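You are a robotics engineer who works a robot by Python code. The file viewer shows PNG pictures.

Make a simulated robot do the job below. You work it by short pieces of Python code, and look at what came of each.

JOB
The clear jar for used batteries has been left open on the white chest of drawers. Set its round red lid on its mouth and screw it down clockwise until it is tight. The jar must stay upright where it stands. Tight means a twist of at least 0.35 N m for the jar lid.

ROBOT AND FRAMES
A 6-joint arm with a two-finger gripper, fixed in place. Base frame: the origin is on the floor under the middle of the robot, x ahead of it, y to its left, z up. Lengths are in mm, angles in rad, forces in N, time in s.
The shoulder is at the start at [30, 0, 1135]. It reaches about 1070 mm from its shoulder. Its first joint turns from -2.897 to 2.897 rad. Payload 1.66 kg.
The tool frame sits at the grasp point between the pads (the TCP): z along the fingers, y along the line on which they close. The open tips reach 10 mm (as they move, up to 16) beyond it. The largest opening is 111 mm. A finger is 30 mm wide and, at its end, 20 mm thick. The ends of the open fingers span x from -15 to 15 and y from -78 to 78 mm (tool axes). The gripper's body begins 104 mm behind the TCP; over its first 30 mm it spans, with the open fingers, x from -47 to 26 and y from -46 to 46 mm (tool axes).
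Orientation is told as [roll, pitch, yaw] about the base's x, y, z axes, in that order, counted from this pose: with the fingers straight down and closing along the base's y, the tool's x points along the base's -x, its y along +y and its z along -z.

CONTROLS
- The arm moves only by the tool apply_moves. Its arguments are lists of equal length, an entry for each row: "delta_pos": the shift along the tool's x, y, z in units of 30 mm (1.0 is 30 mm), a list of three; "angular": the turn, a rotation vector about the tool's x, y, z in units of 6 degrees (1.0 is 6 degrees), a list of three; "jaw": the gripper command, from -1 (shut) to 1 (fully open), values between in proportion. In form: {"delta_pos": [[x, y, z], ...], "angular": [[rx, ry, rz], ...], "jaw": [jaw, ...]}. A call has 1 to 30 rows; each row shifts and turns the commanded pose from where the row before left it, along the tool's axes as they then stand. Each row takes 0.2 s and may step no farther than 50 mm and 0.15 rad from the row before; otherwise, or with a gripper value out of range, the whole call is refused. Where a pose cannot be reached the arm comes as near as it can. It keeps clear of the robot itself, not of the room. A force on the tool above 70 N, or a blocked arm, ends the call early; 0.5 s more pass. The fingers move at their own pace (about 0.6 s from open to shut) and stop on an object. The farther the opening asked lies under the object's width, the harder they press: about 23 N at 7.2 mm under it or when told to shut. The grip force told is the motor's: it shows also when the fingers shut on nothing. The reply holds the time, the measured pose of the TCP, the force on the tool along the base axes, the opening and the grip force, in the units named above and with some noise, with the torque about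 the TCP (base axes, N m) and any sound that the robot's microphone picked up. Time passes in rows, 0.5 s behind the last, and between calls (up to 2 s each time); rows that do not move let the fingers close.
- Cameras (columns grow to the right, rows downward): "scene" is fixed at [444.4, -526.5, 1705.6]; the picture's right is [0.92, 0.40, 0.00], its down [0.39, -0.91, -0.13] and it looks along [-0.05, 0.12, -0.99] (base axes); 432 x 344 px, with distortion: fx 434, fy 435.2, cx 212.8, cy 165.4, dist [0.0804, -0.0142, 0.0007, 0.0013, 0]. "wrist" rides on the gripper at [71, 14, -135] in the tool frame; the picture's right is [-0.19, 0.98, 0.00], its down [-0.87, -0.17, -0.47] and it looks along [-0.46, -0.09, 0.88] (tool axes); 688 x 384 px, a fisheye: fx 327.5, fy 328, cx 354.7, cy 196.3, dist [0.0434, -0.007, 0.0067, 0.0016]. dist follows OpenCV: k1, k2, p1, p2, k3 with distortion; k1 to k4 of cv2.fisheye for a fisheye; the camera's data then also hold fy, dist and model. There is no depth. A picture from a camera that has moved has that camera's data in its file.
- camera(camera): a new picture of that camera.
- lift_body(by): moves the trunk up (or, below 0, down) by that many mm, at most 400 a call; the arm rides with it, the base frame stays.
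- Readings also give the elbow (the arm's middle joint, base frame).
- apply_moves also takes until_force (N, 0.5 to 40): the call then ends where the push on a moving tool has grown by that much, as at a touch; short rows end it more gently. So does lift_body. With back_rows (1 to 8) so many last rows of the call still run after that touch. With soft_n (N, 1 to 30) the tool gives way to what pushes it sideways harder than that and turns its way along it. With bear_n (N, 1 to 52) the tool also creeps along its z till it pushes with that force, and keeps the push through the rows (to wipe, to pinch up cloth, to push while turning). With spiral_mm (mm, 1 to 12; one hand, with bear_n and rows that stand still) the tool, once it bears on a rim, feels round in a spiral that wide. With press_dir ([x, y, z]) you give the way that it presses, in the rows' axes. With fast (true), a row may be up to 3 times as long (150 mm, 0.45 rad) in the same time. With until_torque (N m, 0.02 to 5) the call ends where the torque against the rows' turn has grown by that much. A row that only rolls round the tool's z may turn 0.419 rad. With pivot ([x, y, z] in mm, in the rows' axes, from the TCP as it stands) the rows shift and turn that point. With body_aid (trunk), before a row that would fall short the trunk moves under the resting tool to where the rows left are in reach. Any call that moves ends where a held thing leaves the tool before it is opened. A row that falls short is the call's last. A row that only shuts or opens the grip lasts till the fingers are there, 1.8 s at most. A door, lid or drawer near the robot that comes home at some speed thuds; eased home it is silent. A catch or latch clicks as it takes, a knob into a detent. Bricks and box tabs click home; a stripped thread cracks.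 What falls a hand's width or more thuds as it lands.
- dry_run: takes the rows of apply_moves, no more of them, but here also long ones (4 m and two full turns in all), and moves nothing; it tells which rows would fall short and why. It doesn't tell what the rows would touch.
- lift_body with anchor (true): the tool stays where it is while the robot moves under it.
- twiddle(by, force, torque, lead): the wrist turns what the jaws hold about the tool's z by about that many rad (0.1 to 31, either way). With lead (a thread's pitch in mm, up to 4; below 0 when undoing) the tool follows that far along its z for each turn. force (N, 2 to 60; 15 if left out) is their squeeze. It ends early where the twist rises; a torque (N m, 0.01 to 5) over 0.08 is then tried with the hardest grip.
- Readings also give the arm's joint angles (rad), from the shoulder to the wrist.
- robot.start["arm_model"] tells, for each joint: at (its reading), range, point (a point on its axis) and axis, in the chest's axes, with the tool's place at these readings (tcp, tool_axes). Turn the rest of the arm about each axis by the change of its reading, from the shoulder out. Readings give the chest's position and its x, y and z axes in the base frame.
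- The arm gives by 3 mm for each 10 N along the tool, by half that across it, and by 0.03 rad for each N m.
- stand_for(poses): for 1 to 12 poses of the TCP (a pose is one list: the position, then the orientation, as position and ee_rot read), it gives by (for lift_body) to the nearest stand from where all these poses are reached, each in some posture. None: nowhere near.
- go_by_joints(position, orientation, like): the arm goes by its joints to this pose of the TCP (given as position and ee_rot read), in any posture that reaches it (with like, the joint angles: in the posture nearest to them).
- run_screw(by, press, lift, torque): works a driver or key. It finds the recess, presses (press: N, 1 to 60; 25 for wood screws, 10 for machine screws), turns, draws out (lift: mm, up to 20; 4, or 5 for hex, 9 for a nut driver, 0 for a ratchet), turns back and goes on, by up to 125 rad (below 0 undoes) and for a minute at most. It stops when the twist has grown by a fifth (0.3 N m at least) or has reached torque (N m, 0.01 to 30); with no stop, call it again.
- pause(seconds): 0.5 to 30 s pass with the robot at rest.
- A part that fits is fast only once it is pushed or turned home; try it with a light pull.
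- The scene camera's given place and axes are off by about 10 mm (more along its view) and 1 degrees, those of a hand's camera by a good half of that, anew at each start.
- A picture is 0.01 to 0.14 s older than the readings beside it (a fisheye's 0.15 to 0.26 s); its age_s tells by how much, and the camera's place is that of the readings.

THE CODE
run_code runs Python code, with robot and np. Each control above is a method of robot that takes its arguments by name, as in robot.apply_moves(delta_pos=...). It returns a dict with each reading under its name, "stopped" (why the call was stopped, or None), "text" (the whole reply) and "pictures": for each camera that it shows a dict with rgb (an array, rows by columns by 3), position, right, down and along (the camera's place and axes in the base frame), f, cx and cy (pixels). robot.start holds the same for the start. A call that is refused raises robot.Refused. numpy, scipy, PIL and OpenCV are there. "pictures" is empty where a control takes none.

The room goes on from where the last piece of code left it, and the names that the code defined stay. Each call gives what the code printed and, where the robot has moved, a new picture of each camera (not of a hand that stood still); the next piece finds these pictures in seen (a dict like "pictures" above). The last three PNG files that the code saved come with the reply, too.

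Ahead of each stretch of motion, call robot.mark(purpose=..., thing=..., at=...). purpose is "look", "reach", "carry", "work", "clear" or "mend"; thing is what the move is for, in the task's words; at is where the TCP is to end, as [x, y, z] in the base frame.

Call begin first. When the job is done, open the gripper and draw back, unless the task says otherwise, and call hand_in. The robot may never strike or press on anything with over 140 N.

Request:
begin()

```text
The code runs in /workdir/runs/start0.
t: 0.0
position: [184.2, -416.2, 1090.6]
ee_rot: [0.0, 0.0, 0.0]
wrist_force: [0.9, 0.0, -0.2]
torque: [0.05, -0.01, 0.01]
opening: 110.7
grasp_force: 0.1
joint angles: [1.215, 0.11, 0.0, 2.077, 0.0, 1.571, -1.215]
elbow: [42.9, -37.5, 1506.4]
trunk travel left (down, up): [-133.0, 457.0]
chest position: [-0.7, -0.5, 1134.9]
chest axes: [[1.0, 0.0002, 0.0], [-0.0002, 1.0, 0.0], [0.0, 0.0, 1.0]]
at 0 s; pictures: scene, wrist
```

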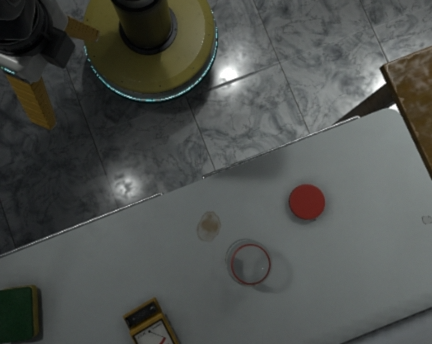

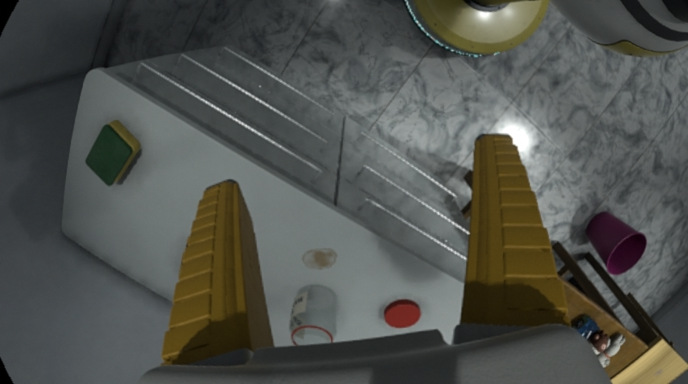

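```python
import cv2, json
from PIL import Image
s=robot.start
print({k:v for k,v in s.items() if k not in('pictures',)})
for k,p in s['pictures'].items():
    print(k,{a:b for a,b in p.items() if a!='rgb'})
sc=s['pictures']['scene']; wr=s['pictures']['wrist']
Image.fromarray(sc['rgb']).resize((432*3,344*3),Image.BICUBIC).save('a.png')
Image.fromarray(wr['rgb']).resize((688*2,384*2),Image.BICUBIC).save('b.png')
```

```text
{'stopped': None, 'text': 't: 0.0\nposition: [184.2, -416.2, 1090.6]\nee_rot: [0.0, 0.0, 0.0]\nwrist_force: [0.9, 0.0, -0.2]\ntorque: [0.05, -0.01, 0.01]\nopening: 110.7\ngrasp_force: 0.1\njoint angles: [1.215, 0.11, 0.0, 2.077, 0.0, 1.571, -1.215]\nelbow: [42.9, -37.5, 1506.4]\ntrunk travel left (down, up): [-133.0, 457.0]\nchest position: [-0.7, -0.5, 1134.9]\nchest axes: [[1.0, 0.0002, 0.0], [-0.0002, 1.0, 0.0], [0.0, 0.0, 1.0]]', 't': 0.0, 'position': [184.2, -416.2, 1090.6], 'ee_rot': [0.0, 0.0, 0.0], 'wrist_force': [0.9, 0.0, -0.2], 'torque': [0.05, -0.01, 0.01], 'opening': 110.7, 'grasp_force': 0.1, 'joint angles': [1.215, 0.11, 0.0, 2.077, 0.0, 1.571, -1.215], 'elbow': [42.9, -37.5, 1506.4], 'trunk travel left (down, up)': [-133.0, 457.0], 'chest position': [-0.7, -0.5, 1134.9], 'chest axes': [[1.0, 0.0002, 0.0], [-0.0002, 1.0, 0.0], [0.0, 0.0, 1.0]], 'arm_model': {'at': [1.21405, 0.10961, 0.0, 2.07764, 0.0, 1.5708, -1.21423], 'range': [[-2.86234, 2.86234], [-0.90757, 1.46608], [0.0, 0.0], [0.48869, 2.9147], [-2.86234, 2.86234], [-2.00713, 2.00713], [-3.00197, 3.00197]], 'point': [[30.0, 0.0, -167.5], [30.0, 0.0, 0.0], [34.3, -11.5, 111.6], [44.3, -38.4, 372.2], [149.8, -321.5, 204.4], [184.8, -415.2, 204.4], [184.8, -415.2, 139.4]], 'axis': [[0.0, 0.0, -1.0], [0.0, 0.0, 0.0], [0.0, 0.0, 0.0], [0.0, 0.0, 0.0], [0.3492, -0.937, 0.0], [0.937, 0.3492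, -0.0001], [0.0, 0.0, -1.0]], 'slides': [False, False, False, False, False, False, False], 'tcp': [184.7, -415.2, -45.5], 'tool_axes': [[-1.0, -0.0002, 0.0], [-0.0002, 1.0, 0.0], [0.0, 0.0, -1.0]]}}
scene {'position': array([ 444.4, -526.5, 1705.6]), 'right': array([0.9173, 0.3982, 0.    ]), 'down': array([ 0.3947, -0.9092, -0.1325]), 'along': array([-0.0528,  0.1215, -0.9912]), 'f': 434.0, 'cx': 212.8, 'cy': 165.4, 'fy': 435.2, 'dist': array([ 0.0804, -0.0142,  0.0007,  0.0013,  0.    ]), 'model': 'radial', 'age_s': 0.028}
wrist {'position': array([ 114.1, -401.9, 1224.9]), 'right': array([ 1.892e-01,  9.820e-01, -1.000e-04]), 'down': array([ 0.8656, -0.1667,  0.4722]), 'along': array([ 0.4636, -0.0894, -0.8815]), 'f': 327.5, 'cx': 354.7, 'cy': 196.3, 'fy': 328.0, 'dist': array([ 0.0434, -0.007 ,  0.0067,  0.0016]), 'model': 'fisheye', 'age_s': 0.192}
at 0 s; pictures: a.png, b.png
```

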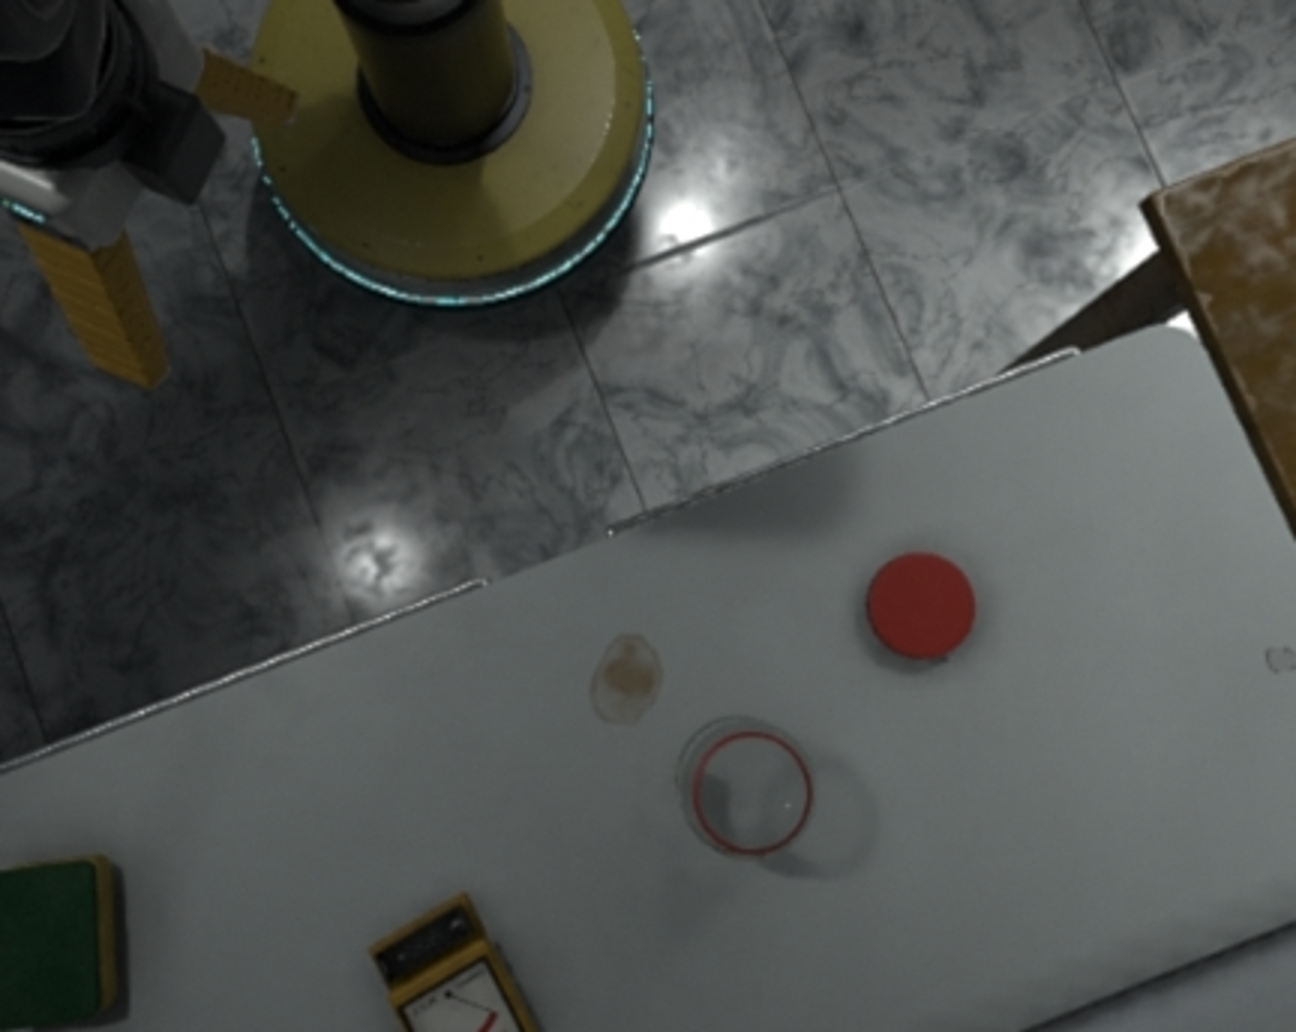

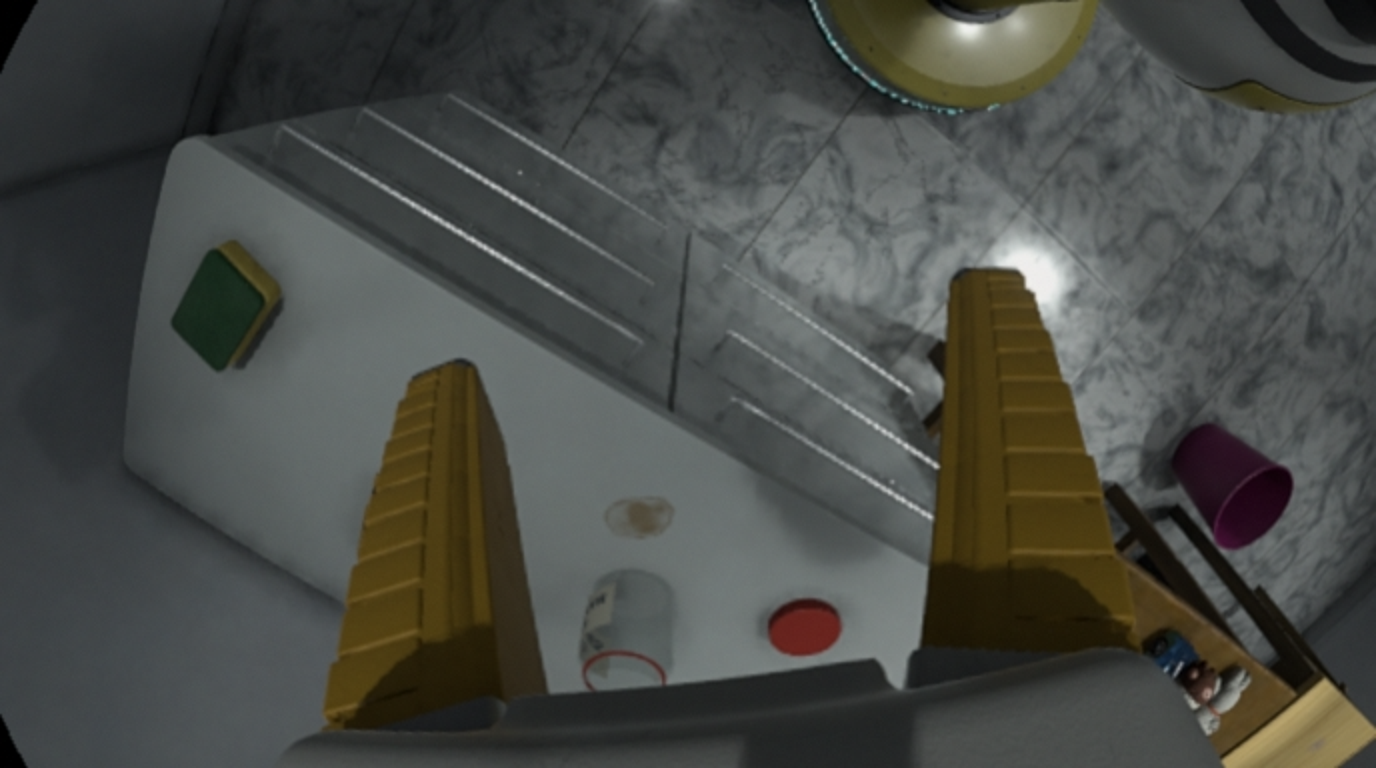

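```python
def ray(p,uv):
    uv=np.array(uv,float).reshape(-1,1,2)
    K=np.array([[p['f'],0,p['cx']],[0,p['fy'],p['cy']],[0,0,1]])
    if p['model']=='fisheye': n=cv2.fisheye.undistortPoints(uv,K,np.array(p['dist'],float))
    else: n=cv2.undistortPoints(uv,K,np.array(p['dist'],float))
    n=n.reshape(-1,2)
    d=n[:,:1]*p['right']+n[:,1:]*p['down']+p['along']
    return d/np.linalg.norm(d,axis=1,keepdims=True)
def proj(p,X):
    X=np.array(X,float).reshape(-1,3)-p['position']
    c=np.stack([X@p['right'],X@p['down'],X@p['along']],1)
    K=np.array([[p['f'],0,p['cx']],[0,p['fy'],p['cy']],[0,0,1]])
    if p['model']=='fisheye': u,_=cv2.fisheye.projectPoints(c.reshape(-1,1,3),np.zeros(3),np.zeros(3),K,np.array(p['dist'],float))
    else: u,_=cv2.projectPoints(c,np.zeros(3),np.zeros(3),K,np.array(p['dist'],float))
    return u.reshape(-1,2)
def tri(obs):
    A=np.zeros((3,3));b=np.zeros(3)
    for p,uv in obs:
        d=ray(p,uv)[0];M=np.eye(3)-np.outer(d,d);A+=M;b+=M@p['position']
    X=np.linalg.solve(A,b)
    return X,[np.linalg.norm(np.cross(X-p['position'],ray(p,uv)[0])) for p,uv in obs]
def onz(p,uv,z):
    d=ray(p,uv);return p['position']+d*((z-p['position'][2])/d[:,2:3])
def crop(p,x0,y0,x1,y1,k,name,gain=1.0):
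    im=np.clip(p['rgb'][y0:y1,x0:x1].astype(float)*gain,0,255).astype(np.uint8)
    Image.fromarray(im).resize(((x1-x0)*k,(y1-y0)*k),Image.BICUBIC).save(name)
print('lid',tri([(sc,(306.8,201.5)),(wr,(402,314))]))
print('stain',tri([(sc,(209,225.8)),(wr,(320,258))]))
print('rim',tri([(sc,(250.7,264)),(wr,(311.5,337))]))
print('sponge',tri([(sc,(31,287)),(wr,(131,150))]))
crop(sc,195,170,345,310,8,'a.png',1.6)
crop(wr,270,235,440,360,8,'b.png',1.6)
```

```text
lid (array([ 604.70008262, -405.60951997,  801.55023616]), [np.float64(1.5580418521006016), np.float64(1.5580418521005488)])
stain (array([ 440.56412839, -528.90861709,  798.00894301]), [np.float64(5.0324492322357575), np.float64(5.032449232235582)])
rim (array([ 539.15925753, -561.58385915,  883.23529799]), [np.float64(4.505059885830871), np.float64(4.505059885830721)])
sponge (array([ 177.47583522, -768.97469697,  821.66422372]), [np.float64(12.32213742016805), np.float64(12.322137420168088)])
at 0 s; pictures: a.png, b.png
```

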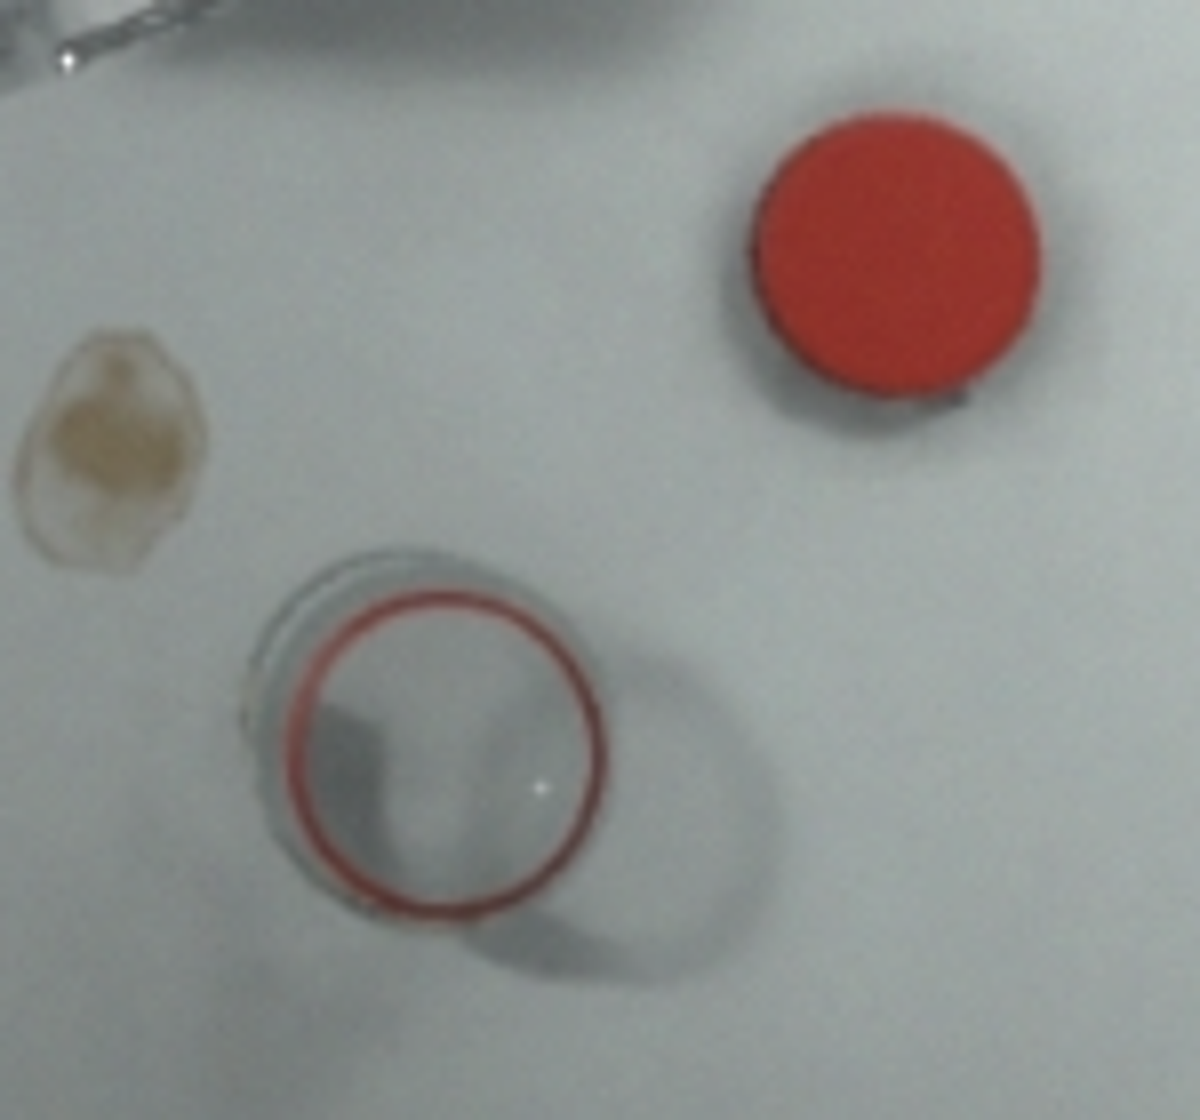

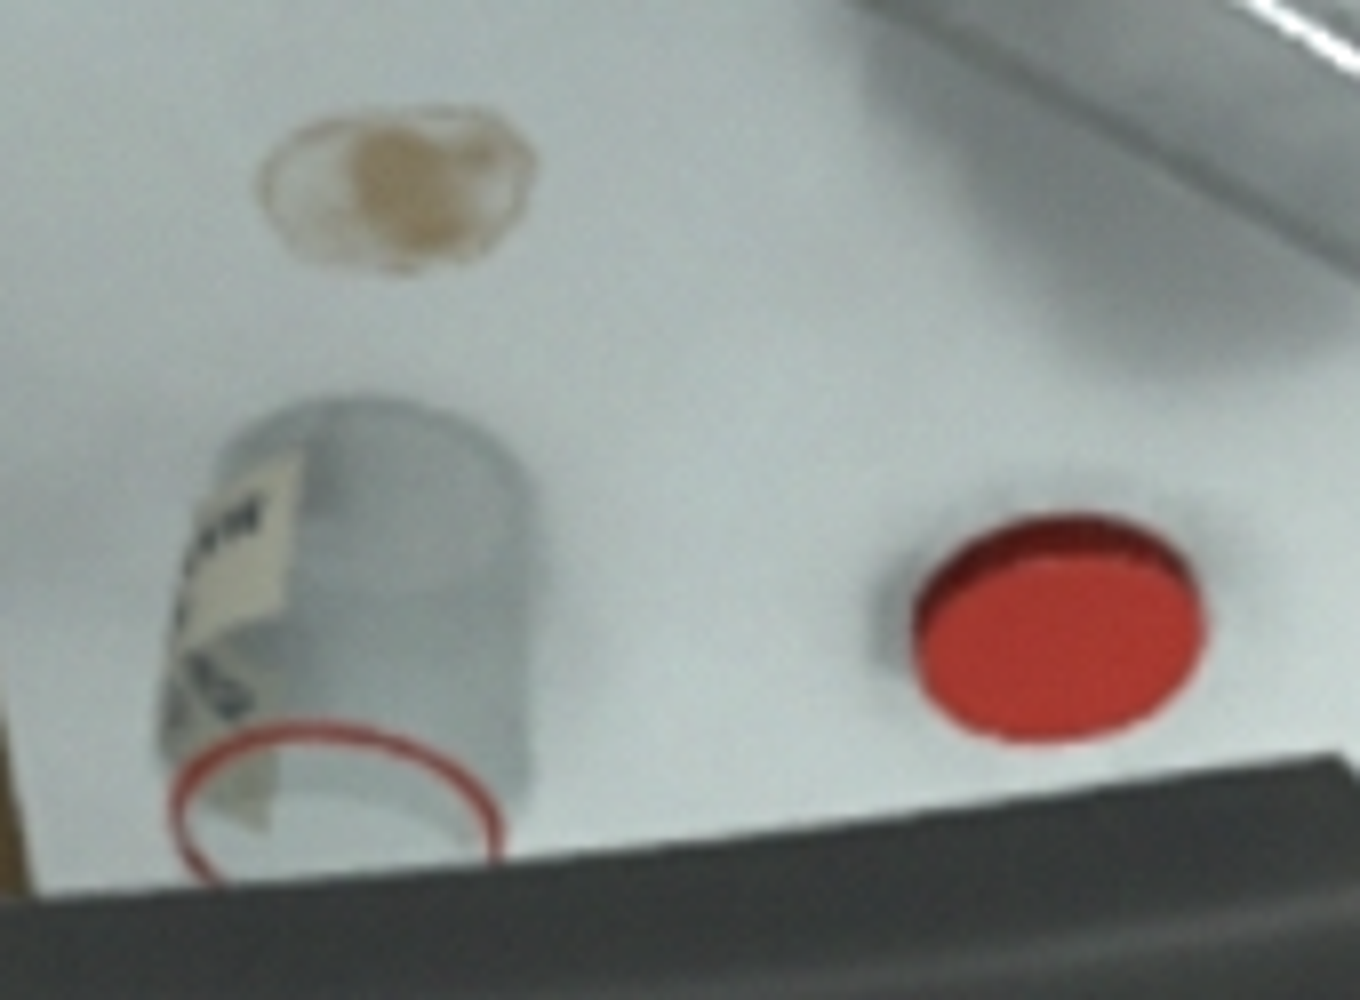

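```python
from scipy.spatial.transform import Rotation as Ro
from scipy.optimize import least_squares
R0=np.diag([-1.,1,-1])
def Rof(e): return Ro.from_euler('xyz',e).as_matrix()@R0
def rows_from(p0,Ra,poses):
    dp=[];an=[];p=np.array(p0,float);R=Ra
    for q,Q in poses:
        dp.append((R.T@(np.array(q)-p)/30).tolist())
        an.append((Ro.from_matrix(R.T@Q).as_rotvec()/np.radians(6)).tolist())
        p=np.array(q,float);R=Q
    return dp,an
def line(p0,Ra,p1,Rb,n,ease=True):
    rv=Ro.from_matrix(Ra.T@Rb).as_rotvec();out=[]
    for i in range(1,n+1):
        t=i/n
        if ease: t=0.5*t+0.5*(3*t*t-2*t**3)
        out.append((np.array(p0)+(np.array(p1)-np.array(p0))*t,Ra@Ro.from_rotvec(rv*t).as_matrix()))
    return out
Rs=Rof(s['ee_rot']);ps=np.array(s['position'])
cam_t=Rs.T@(wr['position']-ps); cam_R=Rs.T@np.stack([wr['right'],wr['down'],wr['along']],1)
print(cam_t,cam_R)
def simcam(pos,e):
    R=Rof(e);p=dict(wr);p['position']=np.array(pos)+R@cam_t;C=R@cam_R
    p['right'],p['down'],p['along']=C.T;return p
def circ(c,r,n=60):
    a=np.linspace(0,2*np.pi,n,endpoint=False);return np.array(c)+r*np.stack([np.cos(a),np.sin(a),0*a],1)
L=np.array([605,-405,803.]);J=np.array([539,-562,888.])
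ims=[]
for pos,yaw in [([430,-412,990],0.2),([430,-412,990],0.6),([520,-410,950],0.3),([520,-410,950],0.8),([605,-405,880],0.0),([605,-405,880],-0.5)]:
    p=simcam(pos,[0,0,yaw]);im=wr['rgb'].copy()
    for c,col in((L,(255,0,0)),(J,(0,255,0)),(J-[0,0,95],(0,255,255))):
        for u in proj(p,circ(c,37)): cv2.circle(im,(int(u[0]),int(u[1])),1,col,-1)
    ims.append(im)
Image.fromarray(np.vstack([np.hstack(ims[i:i+2]) for i in(0,2,4)])).save('a.png')
print(robot.stand_for(poses=[[605,-405,800,0,0,0.5],[539,-562,890,0,0,2.0],[539,-562,950,0,0,2.0]]))
dp,an=rows_from(ps,Rs,[([605,-405,880],Rof([0,0,.8])),([605,-405,800],Rof([0,0,.8])),([605,-405,930],Rof([0,0,1.2])),([539,-562,930],Rof([0,0,2.05])),([539,-562,890],Rof([0,0,2.05])),([539,-562,890],Rof([0,0,0])),([539,-562,890],Rof([0,0,-2])),([539,-562,890],Rof([0,0,-3.7]))])
print(robot.dry_run(delta_pos=dp,angular=an,jaw=[1]*len(dp))['text'])
```

```text
[  70.1   14.3 -134.3] [[-1.892e-01 -8.656e-01 -4.636e-01]
 [ 9.820e-01 -1.667e-01 -8.940e-02]
 [ 1.000e-04 -4.722e-01  8.815e-01]]
{'stopped': None, 'text': 'by: 0.0', 'by': 0.0, 'pictures': {}}
every row is in reach
at 0 s; pictures: scene, wrist, a.png
```

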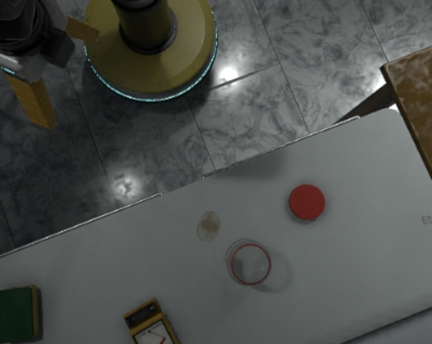

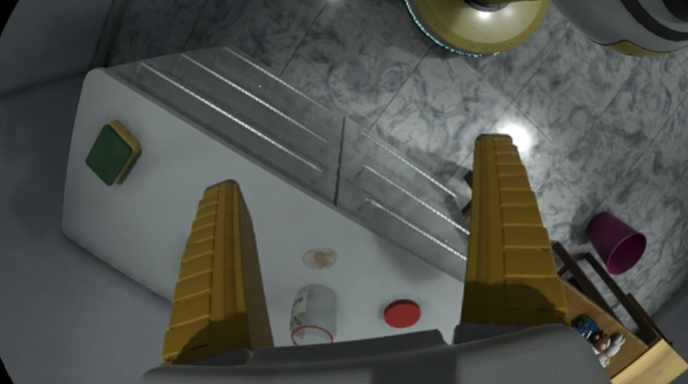

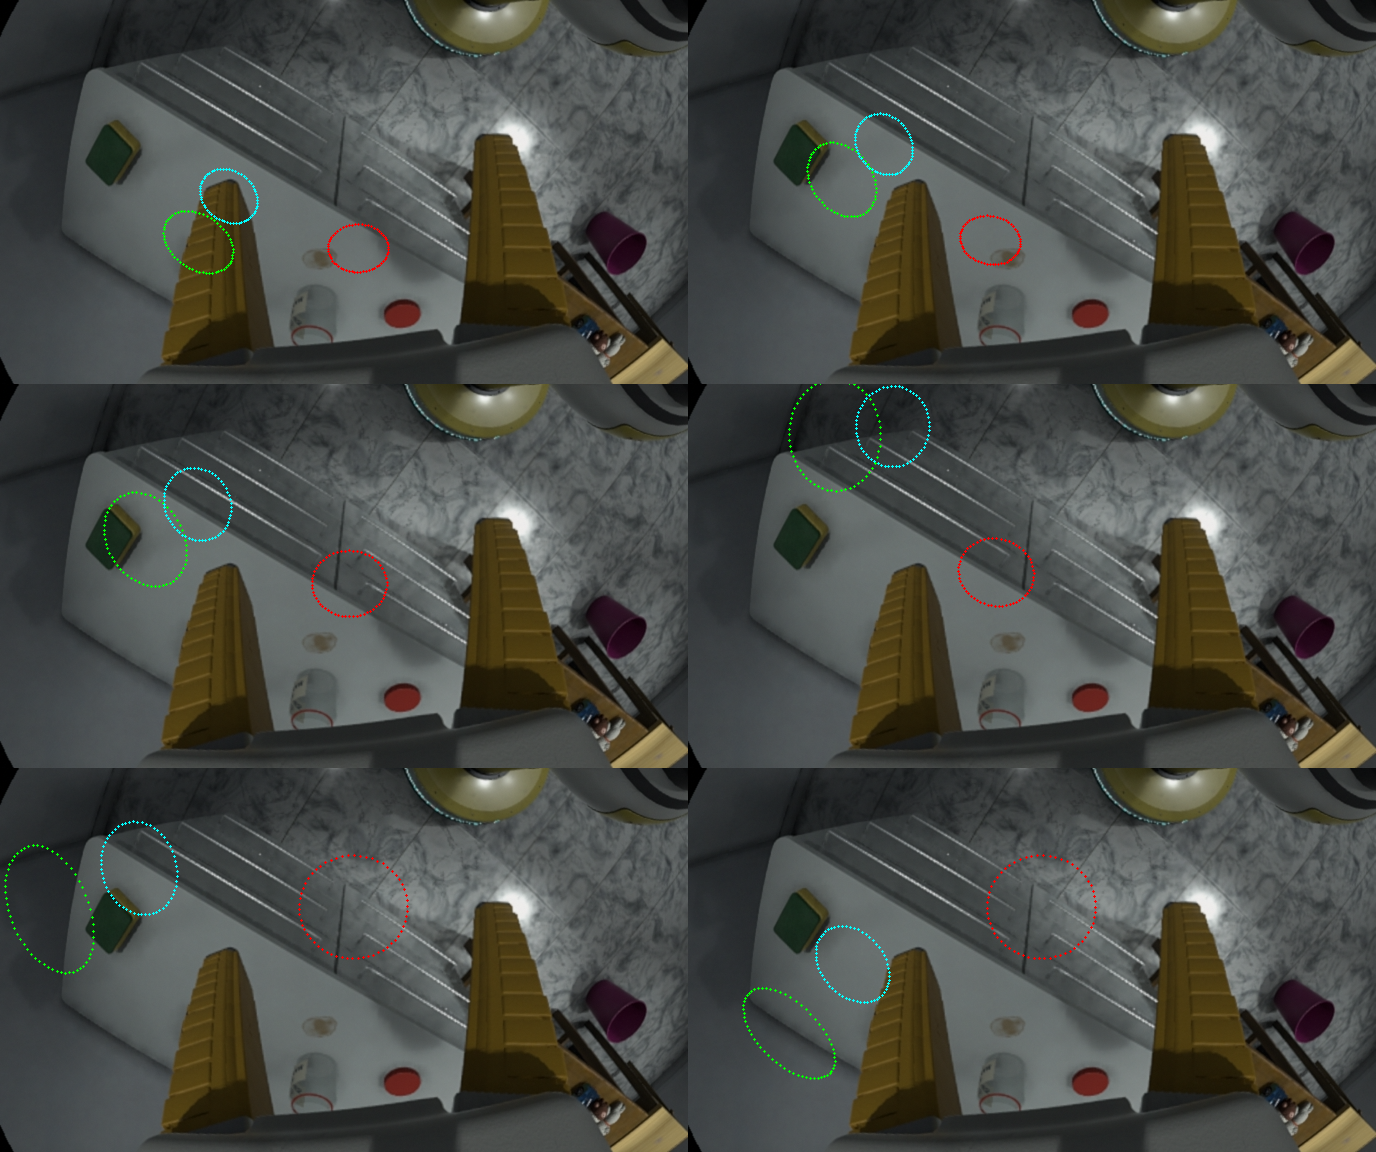

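```python
cur=s
views=[(wr,np.array(s['position']),np.array(s['ee_rot']))]
def go(pos,e,n,jaw,ease=True,**kw):
    global cur
    p0=np.array(cur['position']);Ra=Rof(cur['ee_rot'])
    dp,an=rows_from(p0,Ra,line(p0,Ra,pos,Rof(e),n,ease))
    j=list(jaw) if hasattr(jaw,'__len__') else [jaw]*n
    cur=robot.apply_moves(delta_pos=dp,angular=an,jaw=j,**kw);print(cur['text']);return cur
def snap(cam,n=4):
    rs=[robot.camera(camera=cam) for _ in range(n)]
    ps_=[r['pictures'][cam] for r in rs]
    p=dict(ps_[-1]);p['rgbf']=np.mean([q['rgb'].astype(float) for q in ps_],0);p['rgb']=p['rgbf'].round().astype(np.uint8)
    for k in('position','right','down','along'): p[k]=np.mean([q[k] for q in ps_],0)
    p['all']=np.array([q['position'] for q in ps_])
    return p,rs[-1]
sc0,_=snap('scene')
robot.mark(purpose='reach',thing='red lid',at=[605,-405,800])
go([480,-411,970],[0,0,0.5],10,1)
w1,r=snap('wrist');print(r['text'],w1['all'])
Image.fromarray(w1['rgb']).resize((688*2,384*2),Image.BICUBIC).save('b.png')
```

```text
t: 2.5
position: [480.5, -410.2, 968.4]
ee_rot: [-0.004, 0.0, 0.498]
wrist_force: [0.4, -0.2, -0.3]
torque: [-0.02, 0.0, 0.0]
opening: 110.7
grasp_force: 0.1
joint angles: [0.738, 0.674, 0.0, 2.22, 0.0, 1.567, -1.237]
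elbow: [203.4, -157.1, 1430.9]
joints allow a turn about the tool's z of: [4.189, -1.745]
trunk travel left (down, up): [-133.0, 457.0]
chest position: [-0.8, -0.5, 1134.9]
chest axes: [[1.0, 0.0, 0.0001], [0.0, 1.0, 0.0], [-0.0001, 0.0, 1.0]]
taken [[ 410.9 -432.2 1104.1]
 [ 410.9 -432.2 1104.1]
 [ 410.9 -432.2 1104.1]
 [ 410.9 -432.2 1104.1]]
at 2 s; pictures: scene, wrist, b.png
```

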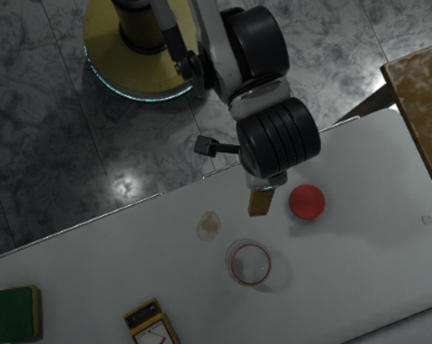

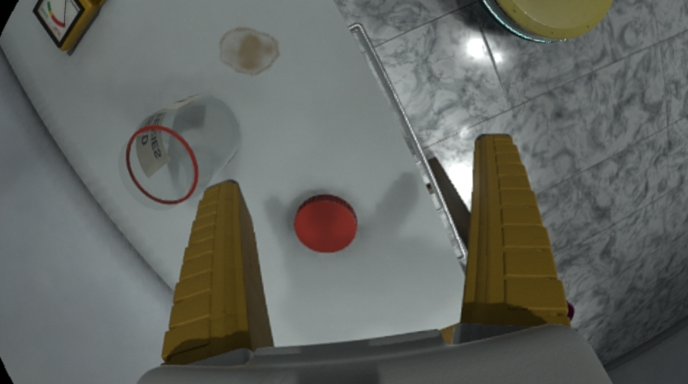

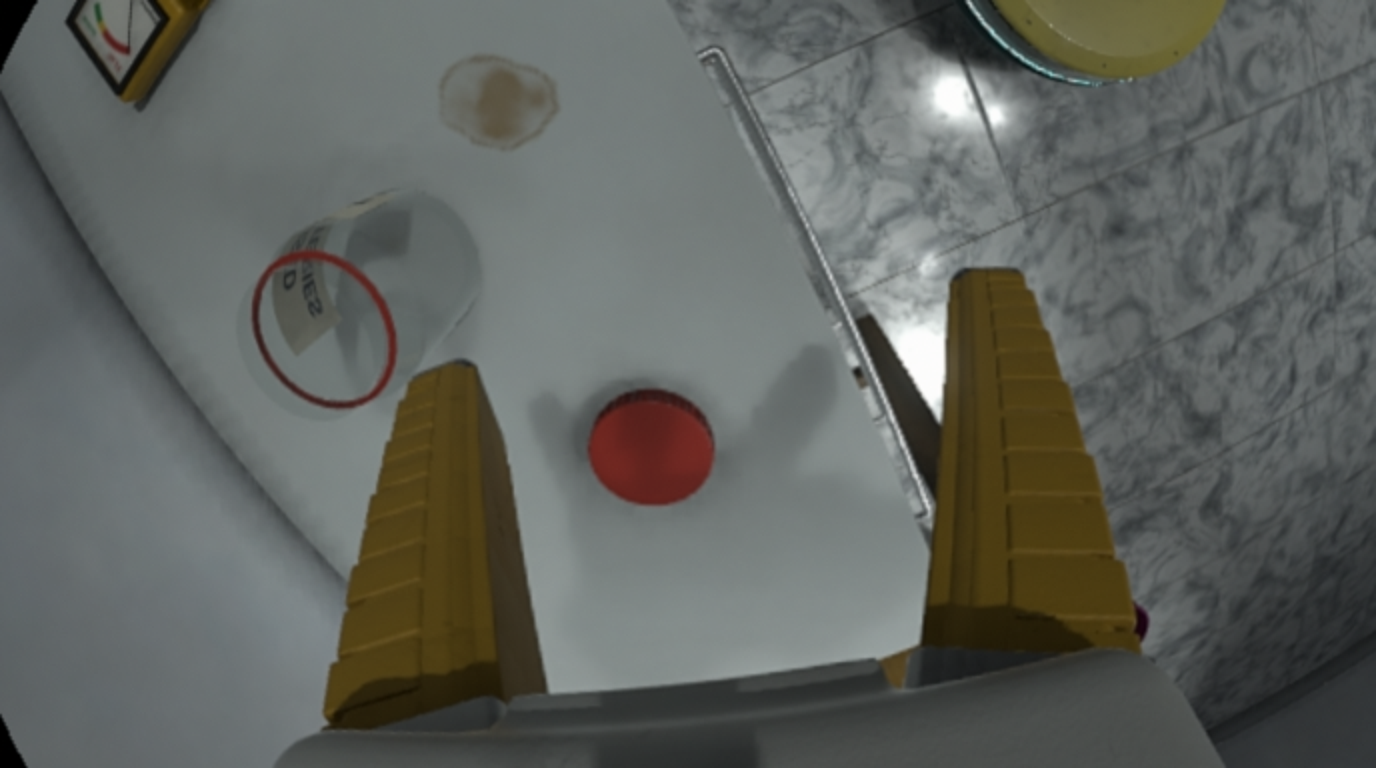

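```python
views.append((w1,np.array(cur['position']),np.array(cur['ee_rot'])))
R1=Rof(cur['ee_rot']);print(R1.T@(w1['position']-cur['position']),R1.T@np.stack([w1['right'],w1['down'],w1['along']],1))
print(seen['wrist']['position'],seen['wrist']['along'],w1['along'])
print('lid',tri([(w1,(325.5,226.5)),(wr,(402.5,315.3))]))
print('stain',tri([(w1,(250,52)),(wr,(320.5,258))]))
print('rim',tri([(w1,(162,164.5)),(wr,(311.5,338.3))]))
crop(w1,100,10,380,270,5,'a.png',1.7)
```

```text
[  71.65508729   13.37500899 -135.75458593] [[-1.89508474e-01 -8.65597213e-01 -4.63454199e-01]
 [ 9.81836091e-01 -1.67356064e-01 -8.88750176e-02]
 [-7.27339709e-04 -4.71934353e-01  8.81662552e-01]]
[ 410.9 -432.2 1104.1] [ 0.4513  0.1402 -0.8813] [ 0.4513  0.1402 -0.8813]
lid (array([ 614.84339921, -403.26026114,  796.87470528]), [np.float64(0.27998285780530646), np.float64(0.2799828578053452)])
stain (array([ 455.4956607 , -527.34617431,  780.69077692]), [np.float64(0.8767586882338696), np.float64(0.8767586882338215)])
rim (array([ 545.72478302, -557.64235021,  880.97749325]), [np.float64(1.5932054314186996), np.float64(1.5932054314187767)])
at 2 s; pictures: a.png
```

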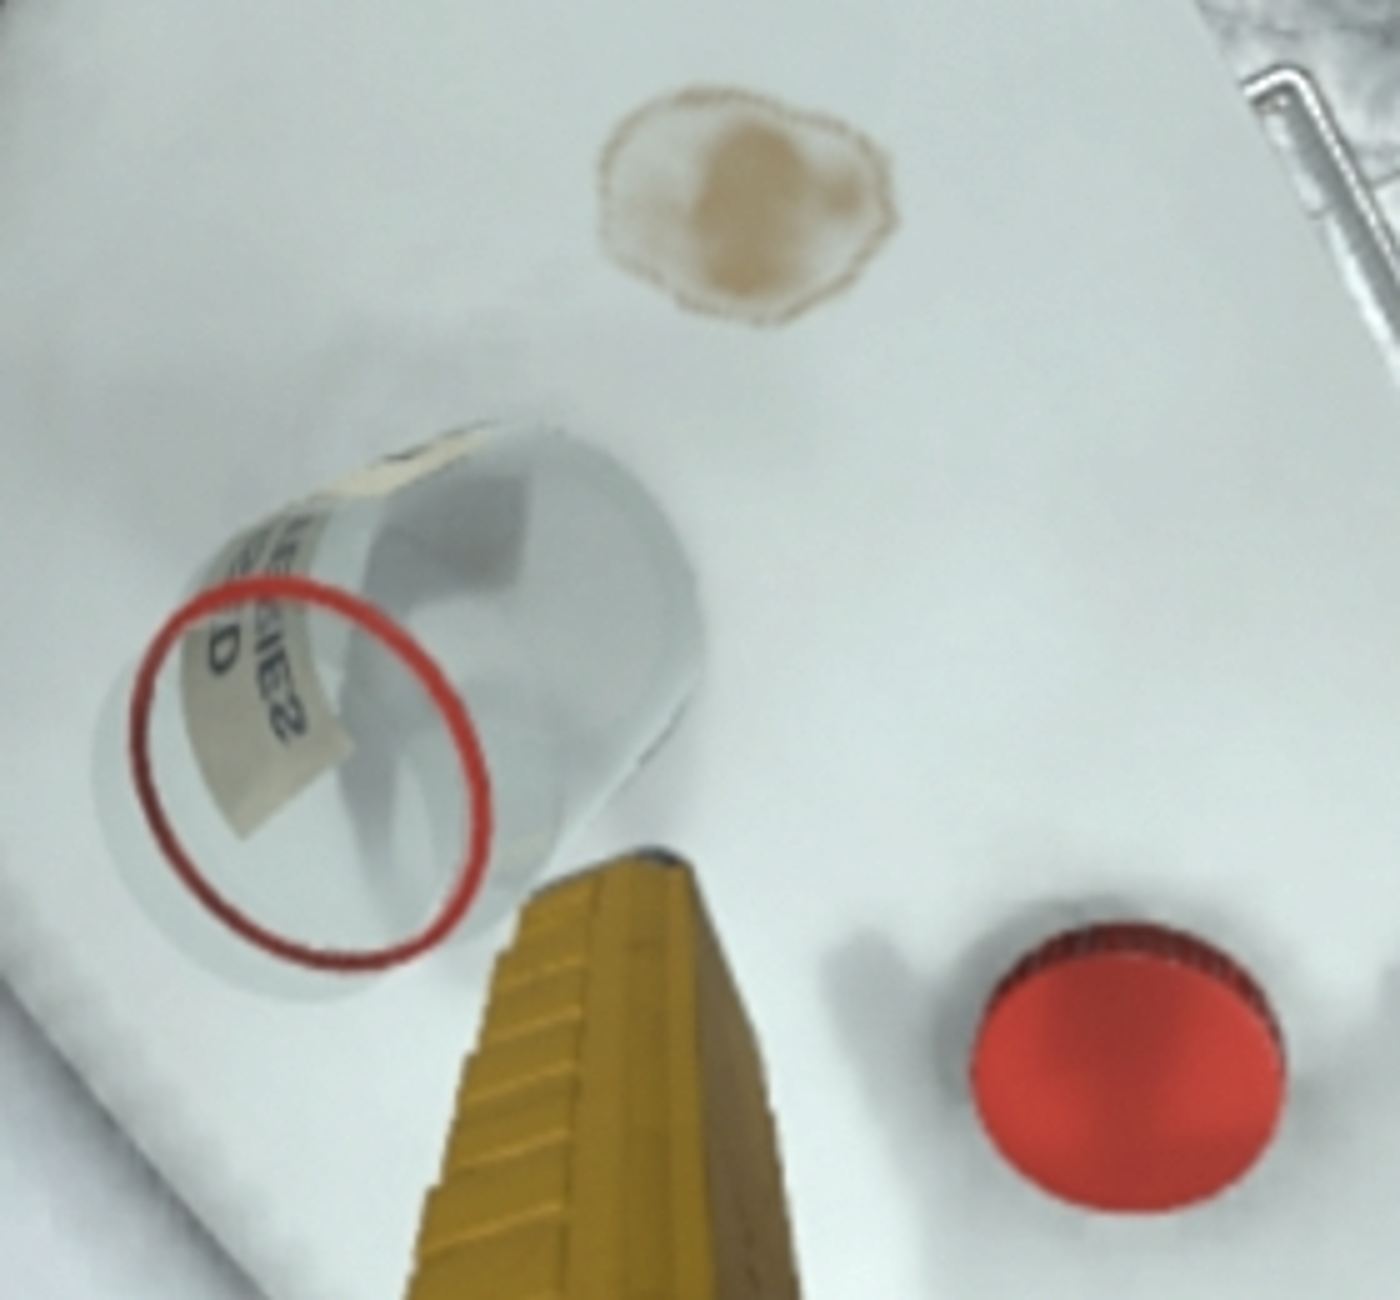

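```python
robot.mark(purpose='reach',thing='red lid',at=[613,-404,795])
go([612,-404,858],[0,0,1.3],9,1)
w2,r=snap('wrist')
views.append((w2,np.array(cur['position']),np.array(cur['ee_rot'])))
R1=Rof(cur['ee_rot']);print(R1.T@(w2['position']-cur['position']))
Image.fromarray(w2['rgb']).resize((688*2,384*2),Image.BICUBIC).save('b.png')
```

```text
t: 4.8
position: [610.9, -402.2, 858.6]
ee_rot: [0.002, -0.006, 1.306]
wrist_force: [-0.8, 0.6, -0.3]
torque: [0.01, -0.01, -0.04]
opening: 110.7
grasp_force: 0.1
joint angles: [0.607, 1.077, 0.0, 2.206, 0.003, 1.574, -1.913]
elbow: [301.6, -188.8, 1311.4]
joints allow a turn about the tool's z of: [4.887, -1.047]
trunk travel left (down, up): [-133.0, 457.0]
chest position: [-0.8, -0.3, 1134.9]
chest axes: [[1.0, 0.0, 0.0001], [0.0, 1.0, -0.0002], [-0.0001, 0.0002, 1.0]]
[  72.10198316   13.55161561 -136.00822673]
at 5 s; pictures: scene, wrist, b.png
```

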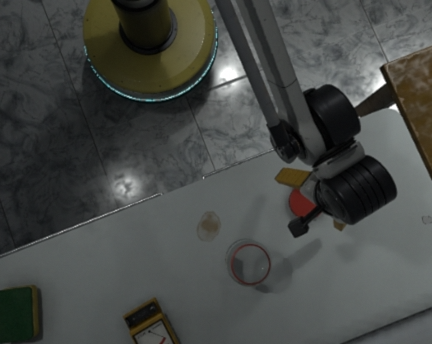

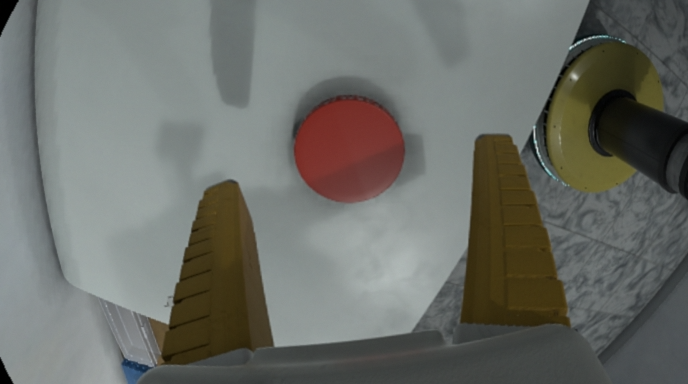

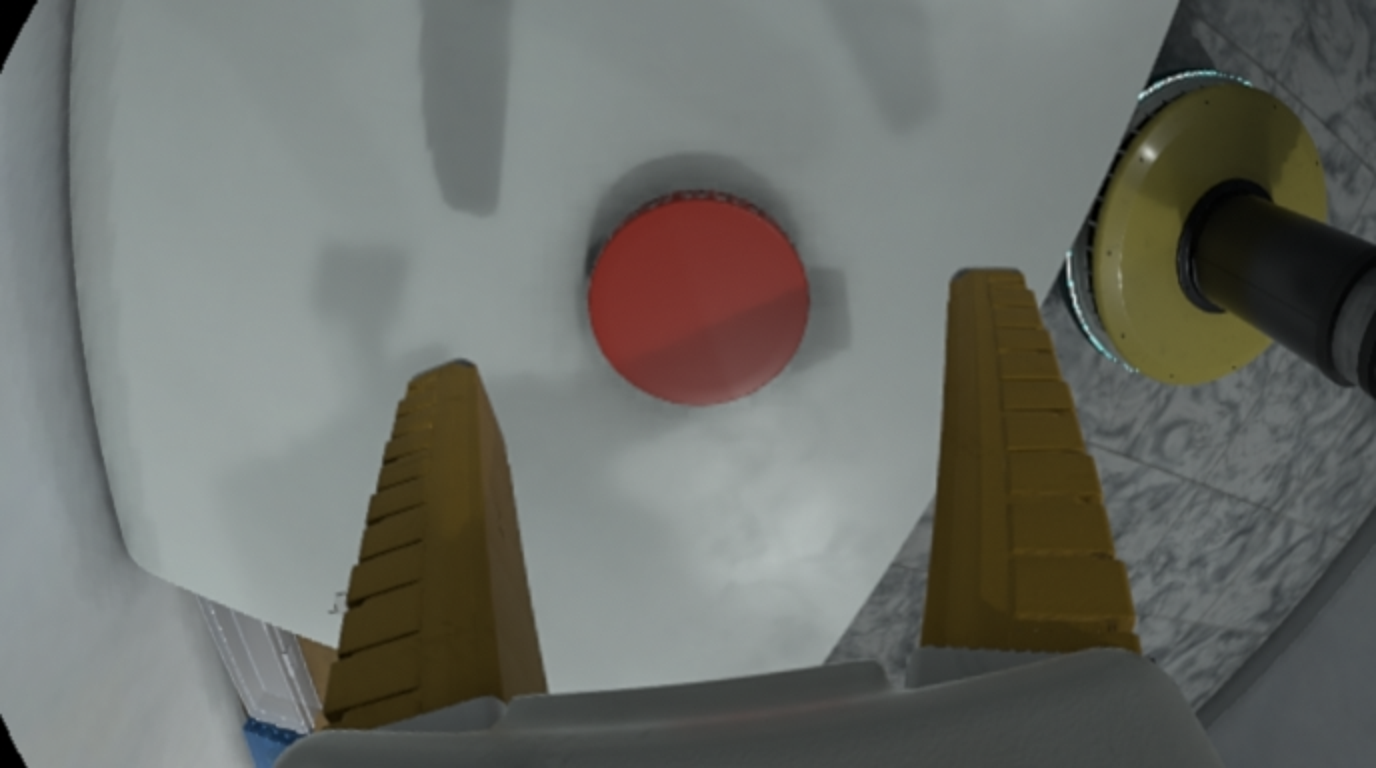

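```python
from scipy.ndimage import map_coordinates, gaussian_filter
def imgf(p): return p.get('rgbf',p['rgb'].astype(float))
def edge_pts(p,c,rmin,rmax,n=72,ch=1):
    G=imgf(p)[...,1]+imgf(p)[...,2];out=[]
    RD=imgf(p)[...,0]-G/2
    for a in np.linspace(0,2*np.pi,n,endpoint=False):
        rr=np.arange(rmin,rmax,0.1);x=c[0]+rr*np.cos(a);y=c[1]+rr*np.sin(a)
        g=map_coordinates(G,[y,x],order=1);rd=map_coordinates(RD,[y,x],order=1)
        idx=np.where(rd>10)[0]
        if len(idx)==0: continue
        i=idx[-1]
        if i<25 or i>len(rr)-27: continue
        lo=g[i-25:i-12].mean();hi=g[i+15:i+25].mean()
        seg=g[i-20:i+20];k=np.where((seg[:-1]<(lo+hi)/2)&(seg[1:]>=(lo+hi)/2))[0]
        if len(k)==0: continue
        k=i-20+k[-1];out.append((x[k],y[k]))
    return np.array(out)
def ring_pts(p,c,rmin,rmax,n=72,thr=18):
    I=imgf(p);RD=I[...,0]-I[...,1];out=[]
    for a in np.linspace(0,2*np.pi,n,endpoint=False):
        rr=np.arange(rmin,rmax,0.1);x=c[0]+rr*np.cos(a);y=c[1]+rr*np.sin(a)
        rd=map_coordinates(RD,[y,x],order=1)
        if rd.max()<thr: continue
        i=rd.argmax();w=np.clip(rd-rd.max()/2,0,None)*(abs(rr-rr[i])<6)
        out.append((x@w/w.sum(),y@w/w.sum()))
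    return np.array(out)
lidobs={'s':edge_pts(sc0,(307,202),10,26),0:edge_pts(wr,(402,313),6,24),1:edge_pts(w1,(325,223),18,42),2:edge_pts(w2,(349,149),40,70)}
rimobs={'s':ring_pts(sc0,(251,264),12,26),0:ring_pts(wr,(311,338),6,26),1:ring_pts(w1,(162,164),22,46)}
cams={'s':sc0,0:wr,1:w1,2:w2}
def show(p,pts,box,k):
    x0,y0,x1,y1=box
    im=np.clip(p['rgb'][y0:y1,x0:x1]*1.5,0,255).astype(np.uint8);im=cv2.resize(im,None,fx=k,fy=k,interpolation=cv2.INTER_CUBIC)
    for P,col in pts:
        for u in P: cv2.circle(im,(int((u[0]-x0+.5)*k),int((u[1]-y0+.5)*k)),2,col,-1)
    return im
Image.fromarray(show(w1,[(lidobs[1],(0,255,0)),(rimobs[1],(0,255,0))],(100,10,380,270),5)).save('a.png')
tp=lambda P:np.array(cur['position'])+np.array(P,float)@Rof(cur['ee_rot']).T
F=proj(w2,tp([[x,y,10] for x in(-15,0,15) for y in(-78,-75,-55.4,55.4,75,78)]))
Image.fromarray(show(w2,[(lidobs[2],(0,255,0)),(F,(0,255,255))],(170,80,550,260),4)).save('b.png')
print({k:len(v) for k,v in lidobs.items()},{k:len(v) for k,v in rimobs.items()})
```

```text
{'s': 72, 0: 72, 1: 72, 2: 72} {'s': 25, 0: 34, 1: 72}
at 5 s; pictures: a.png, b.png
```

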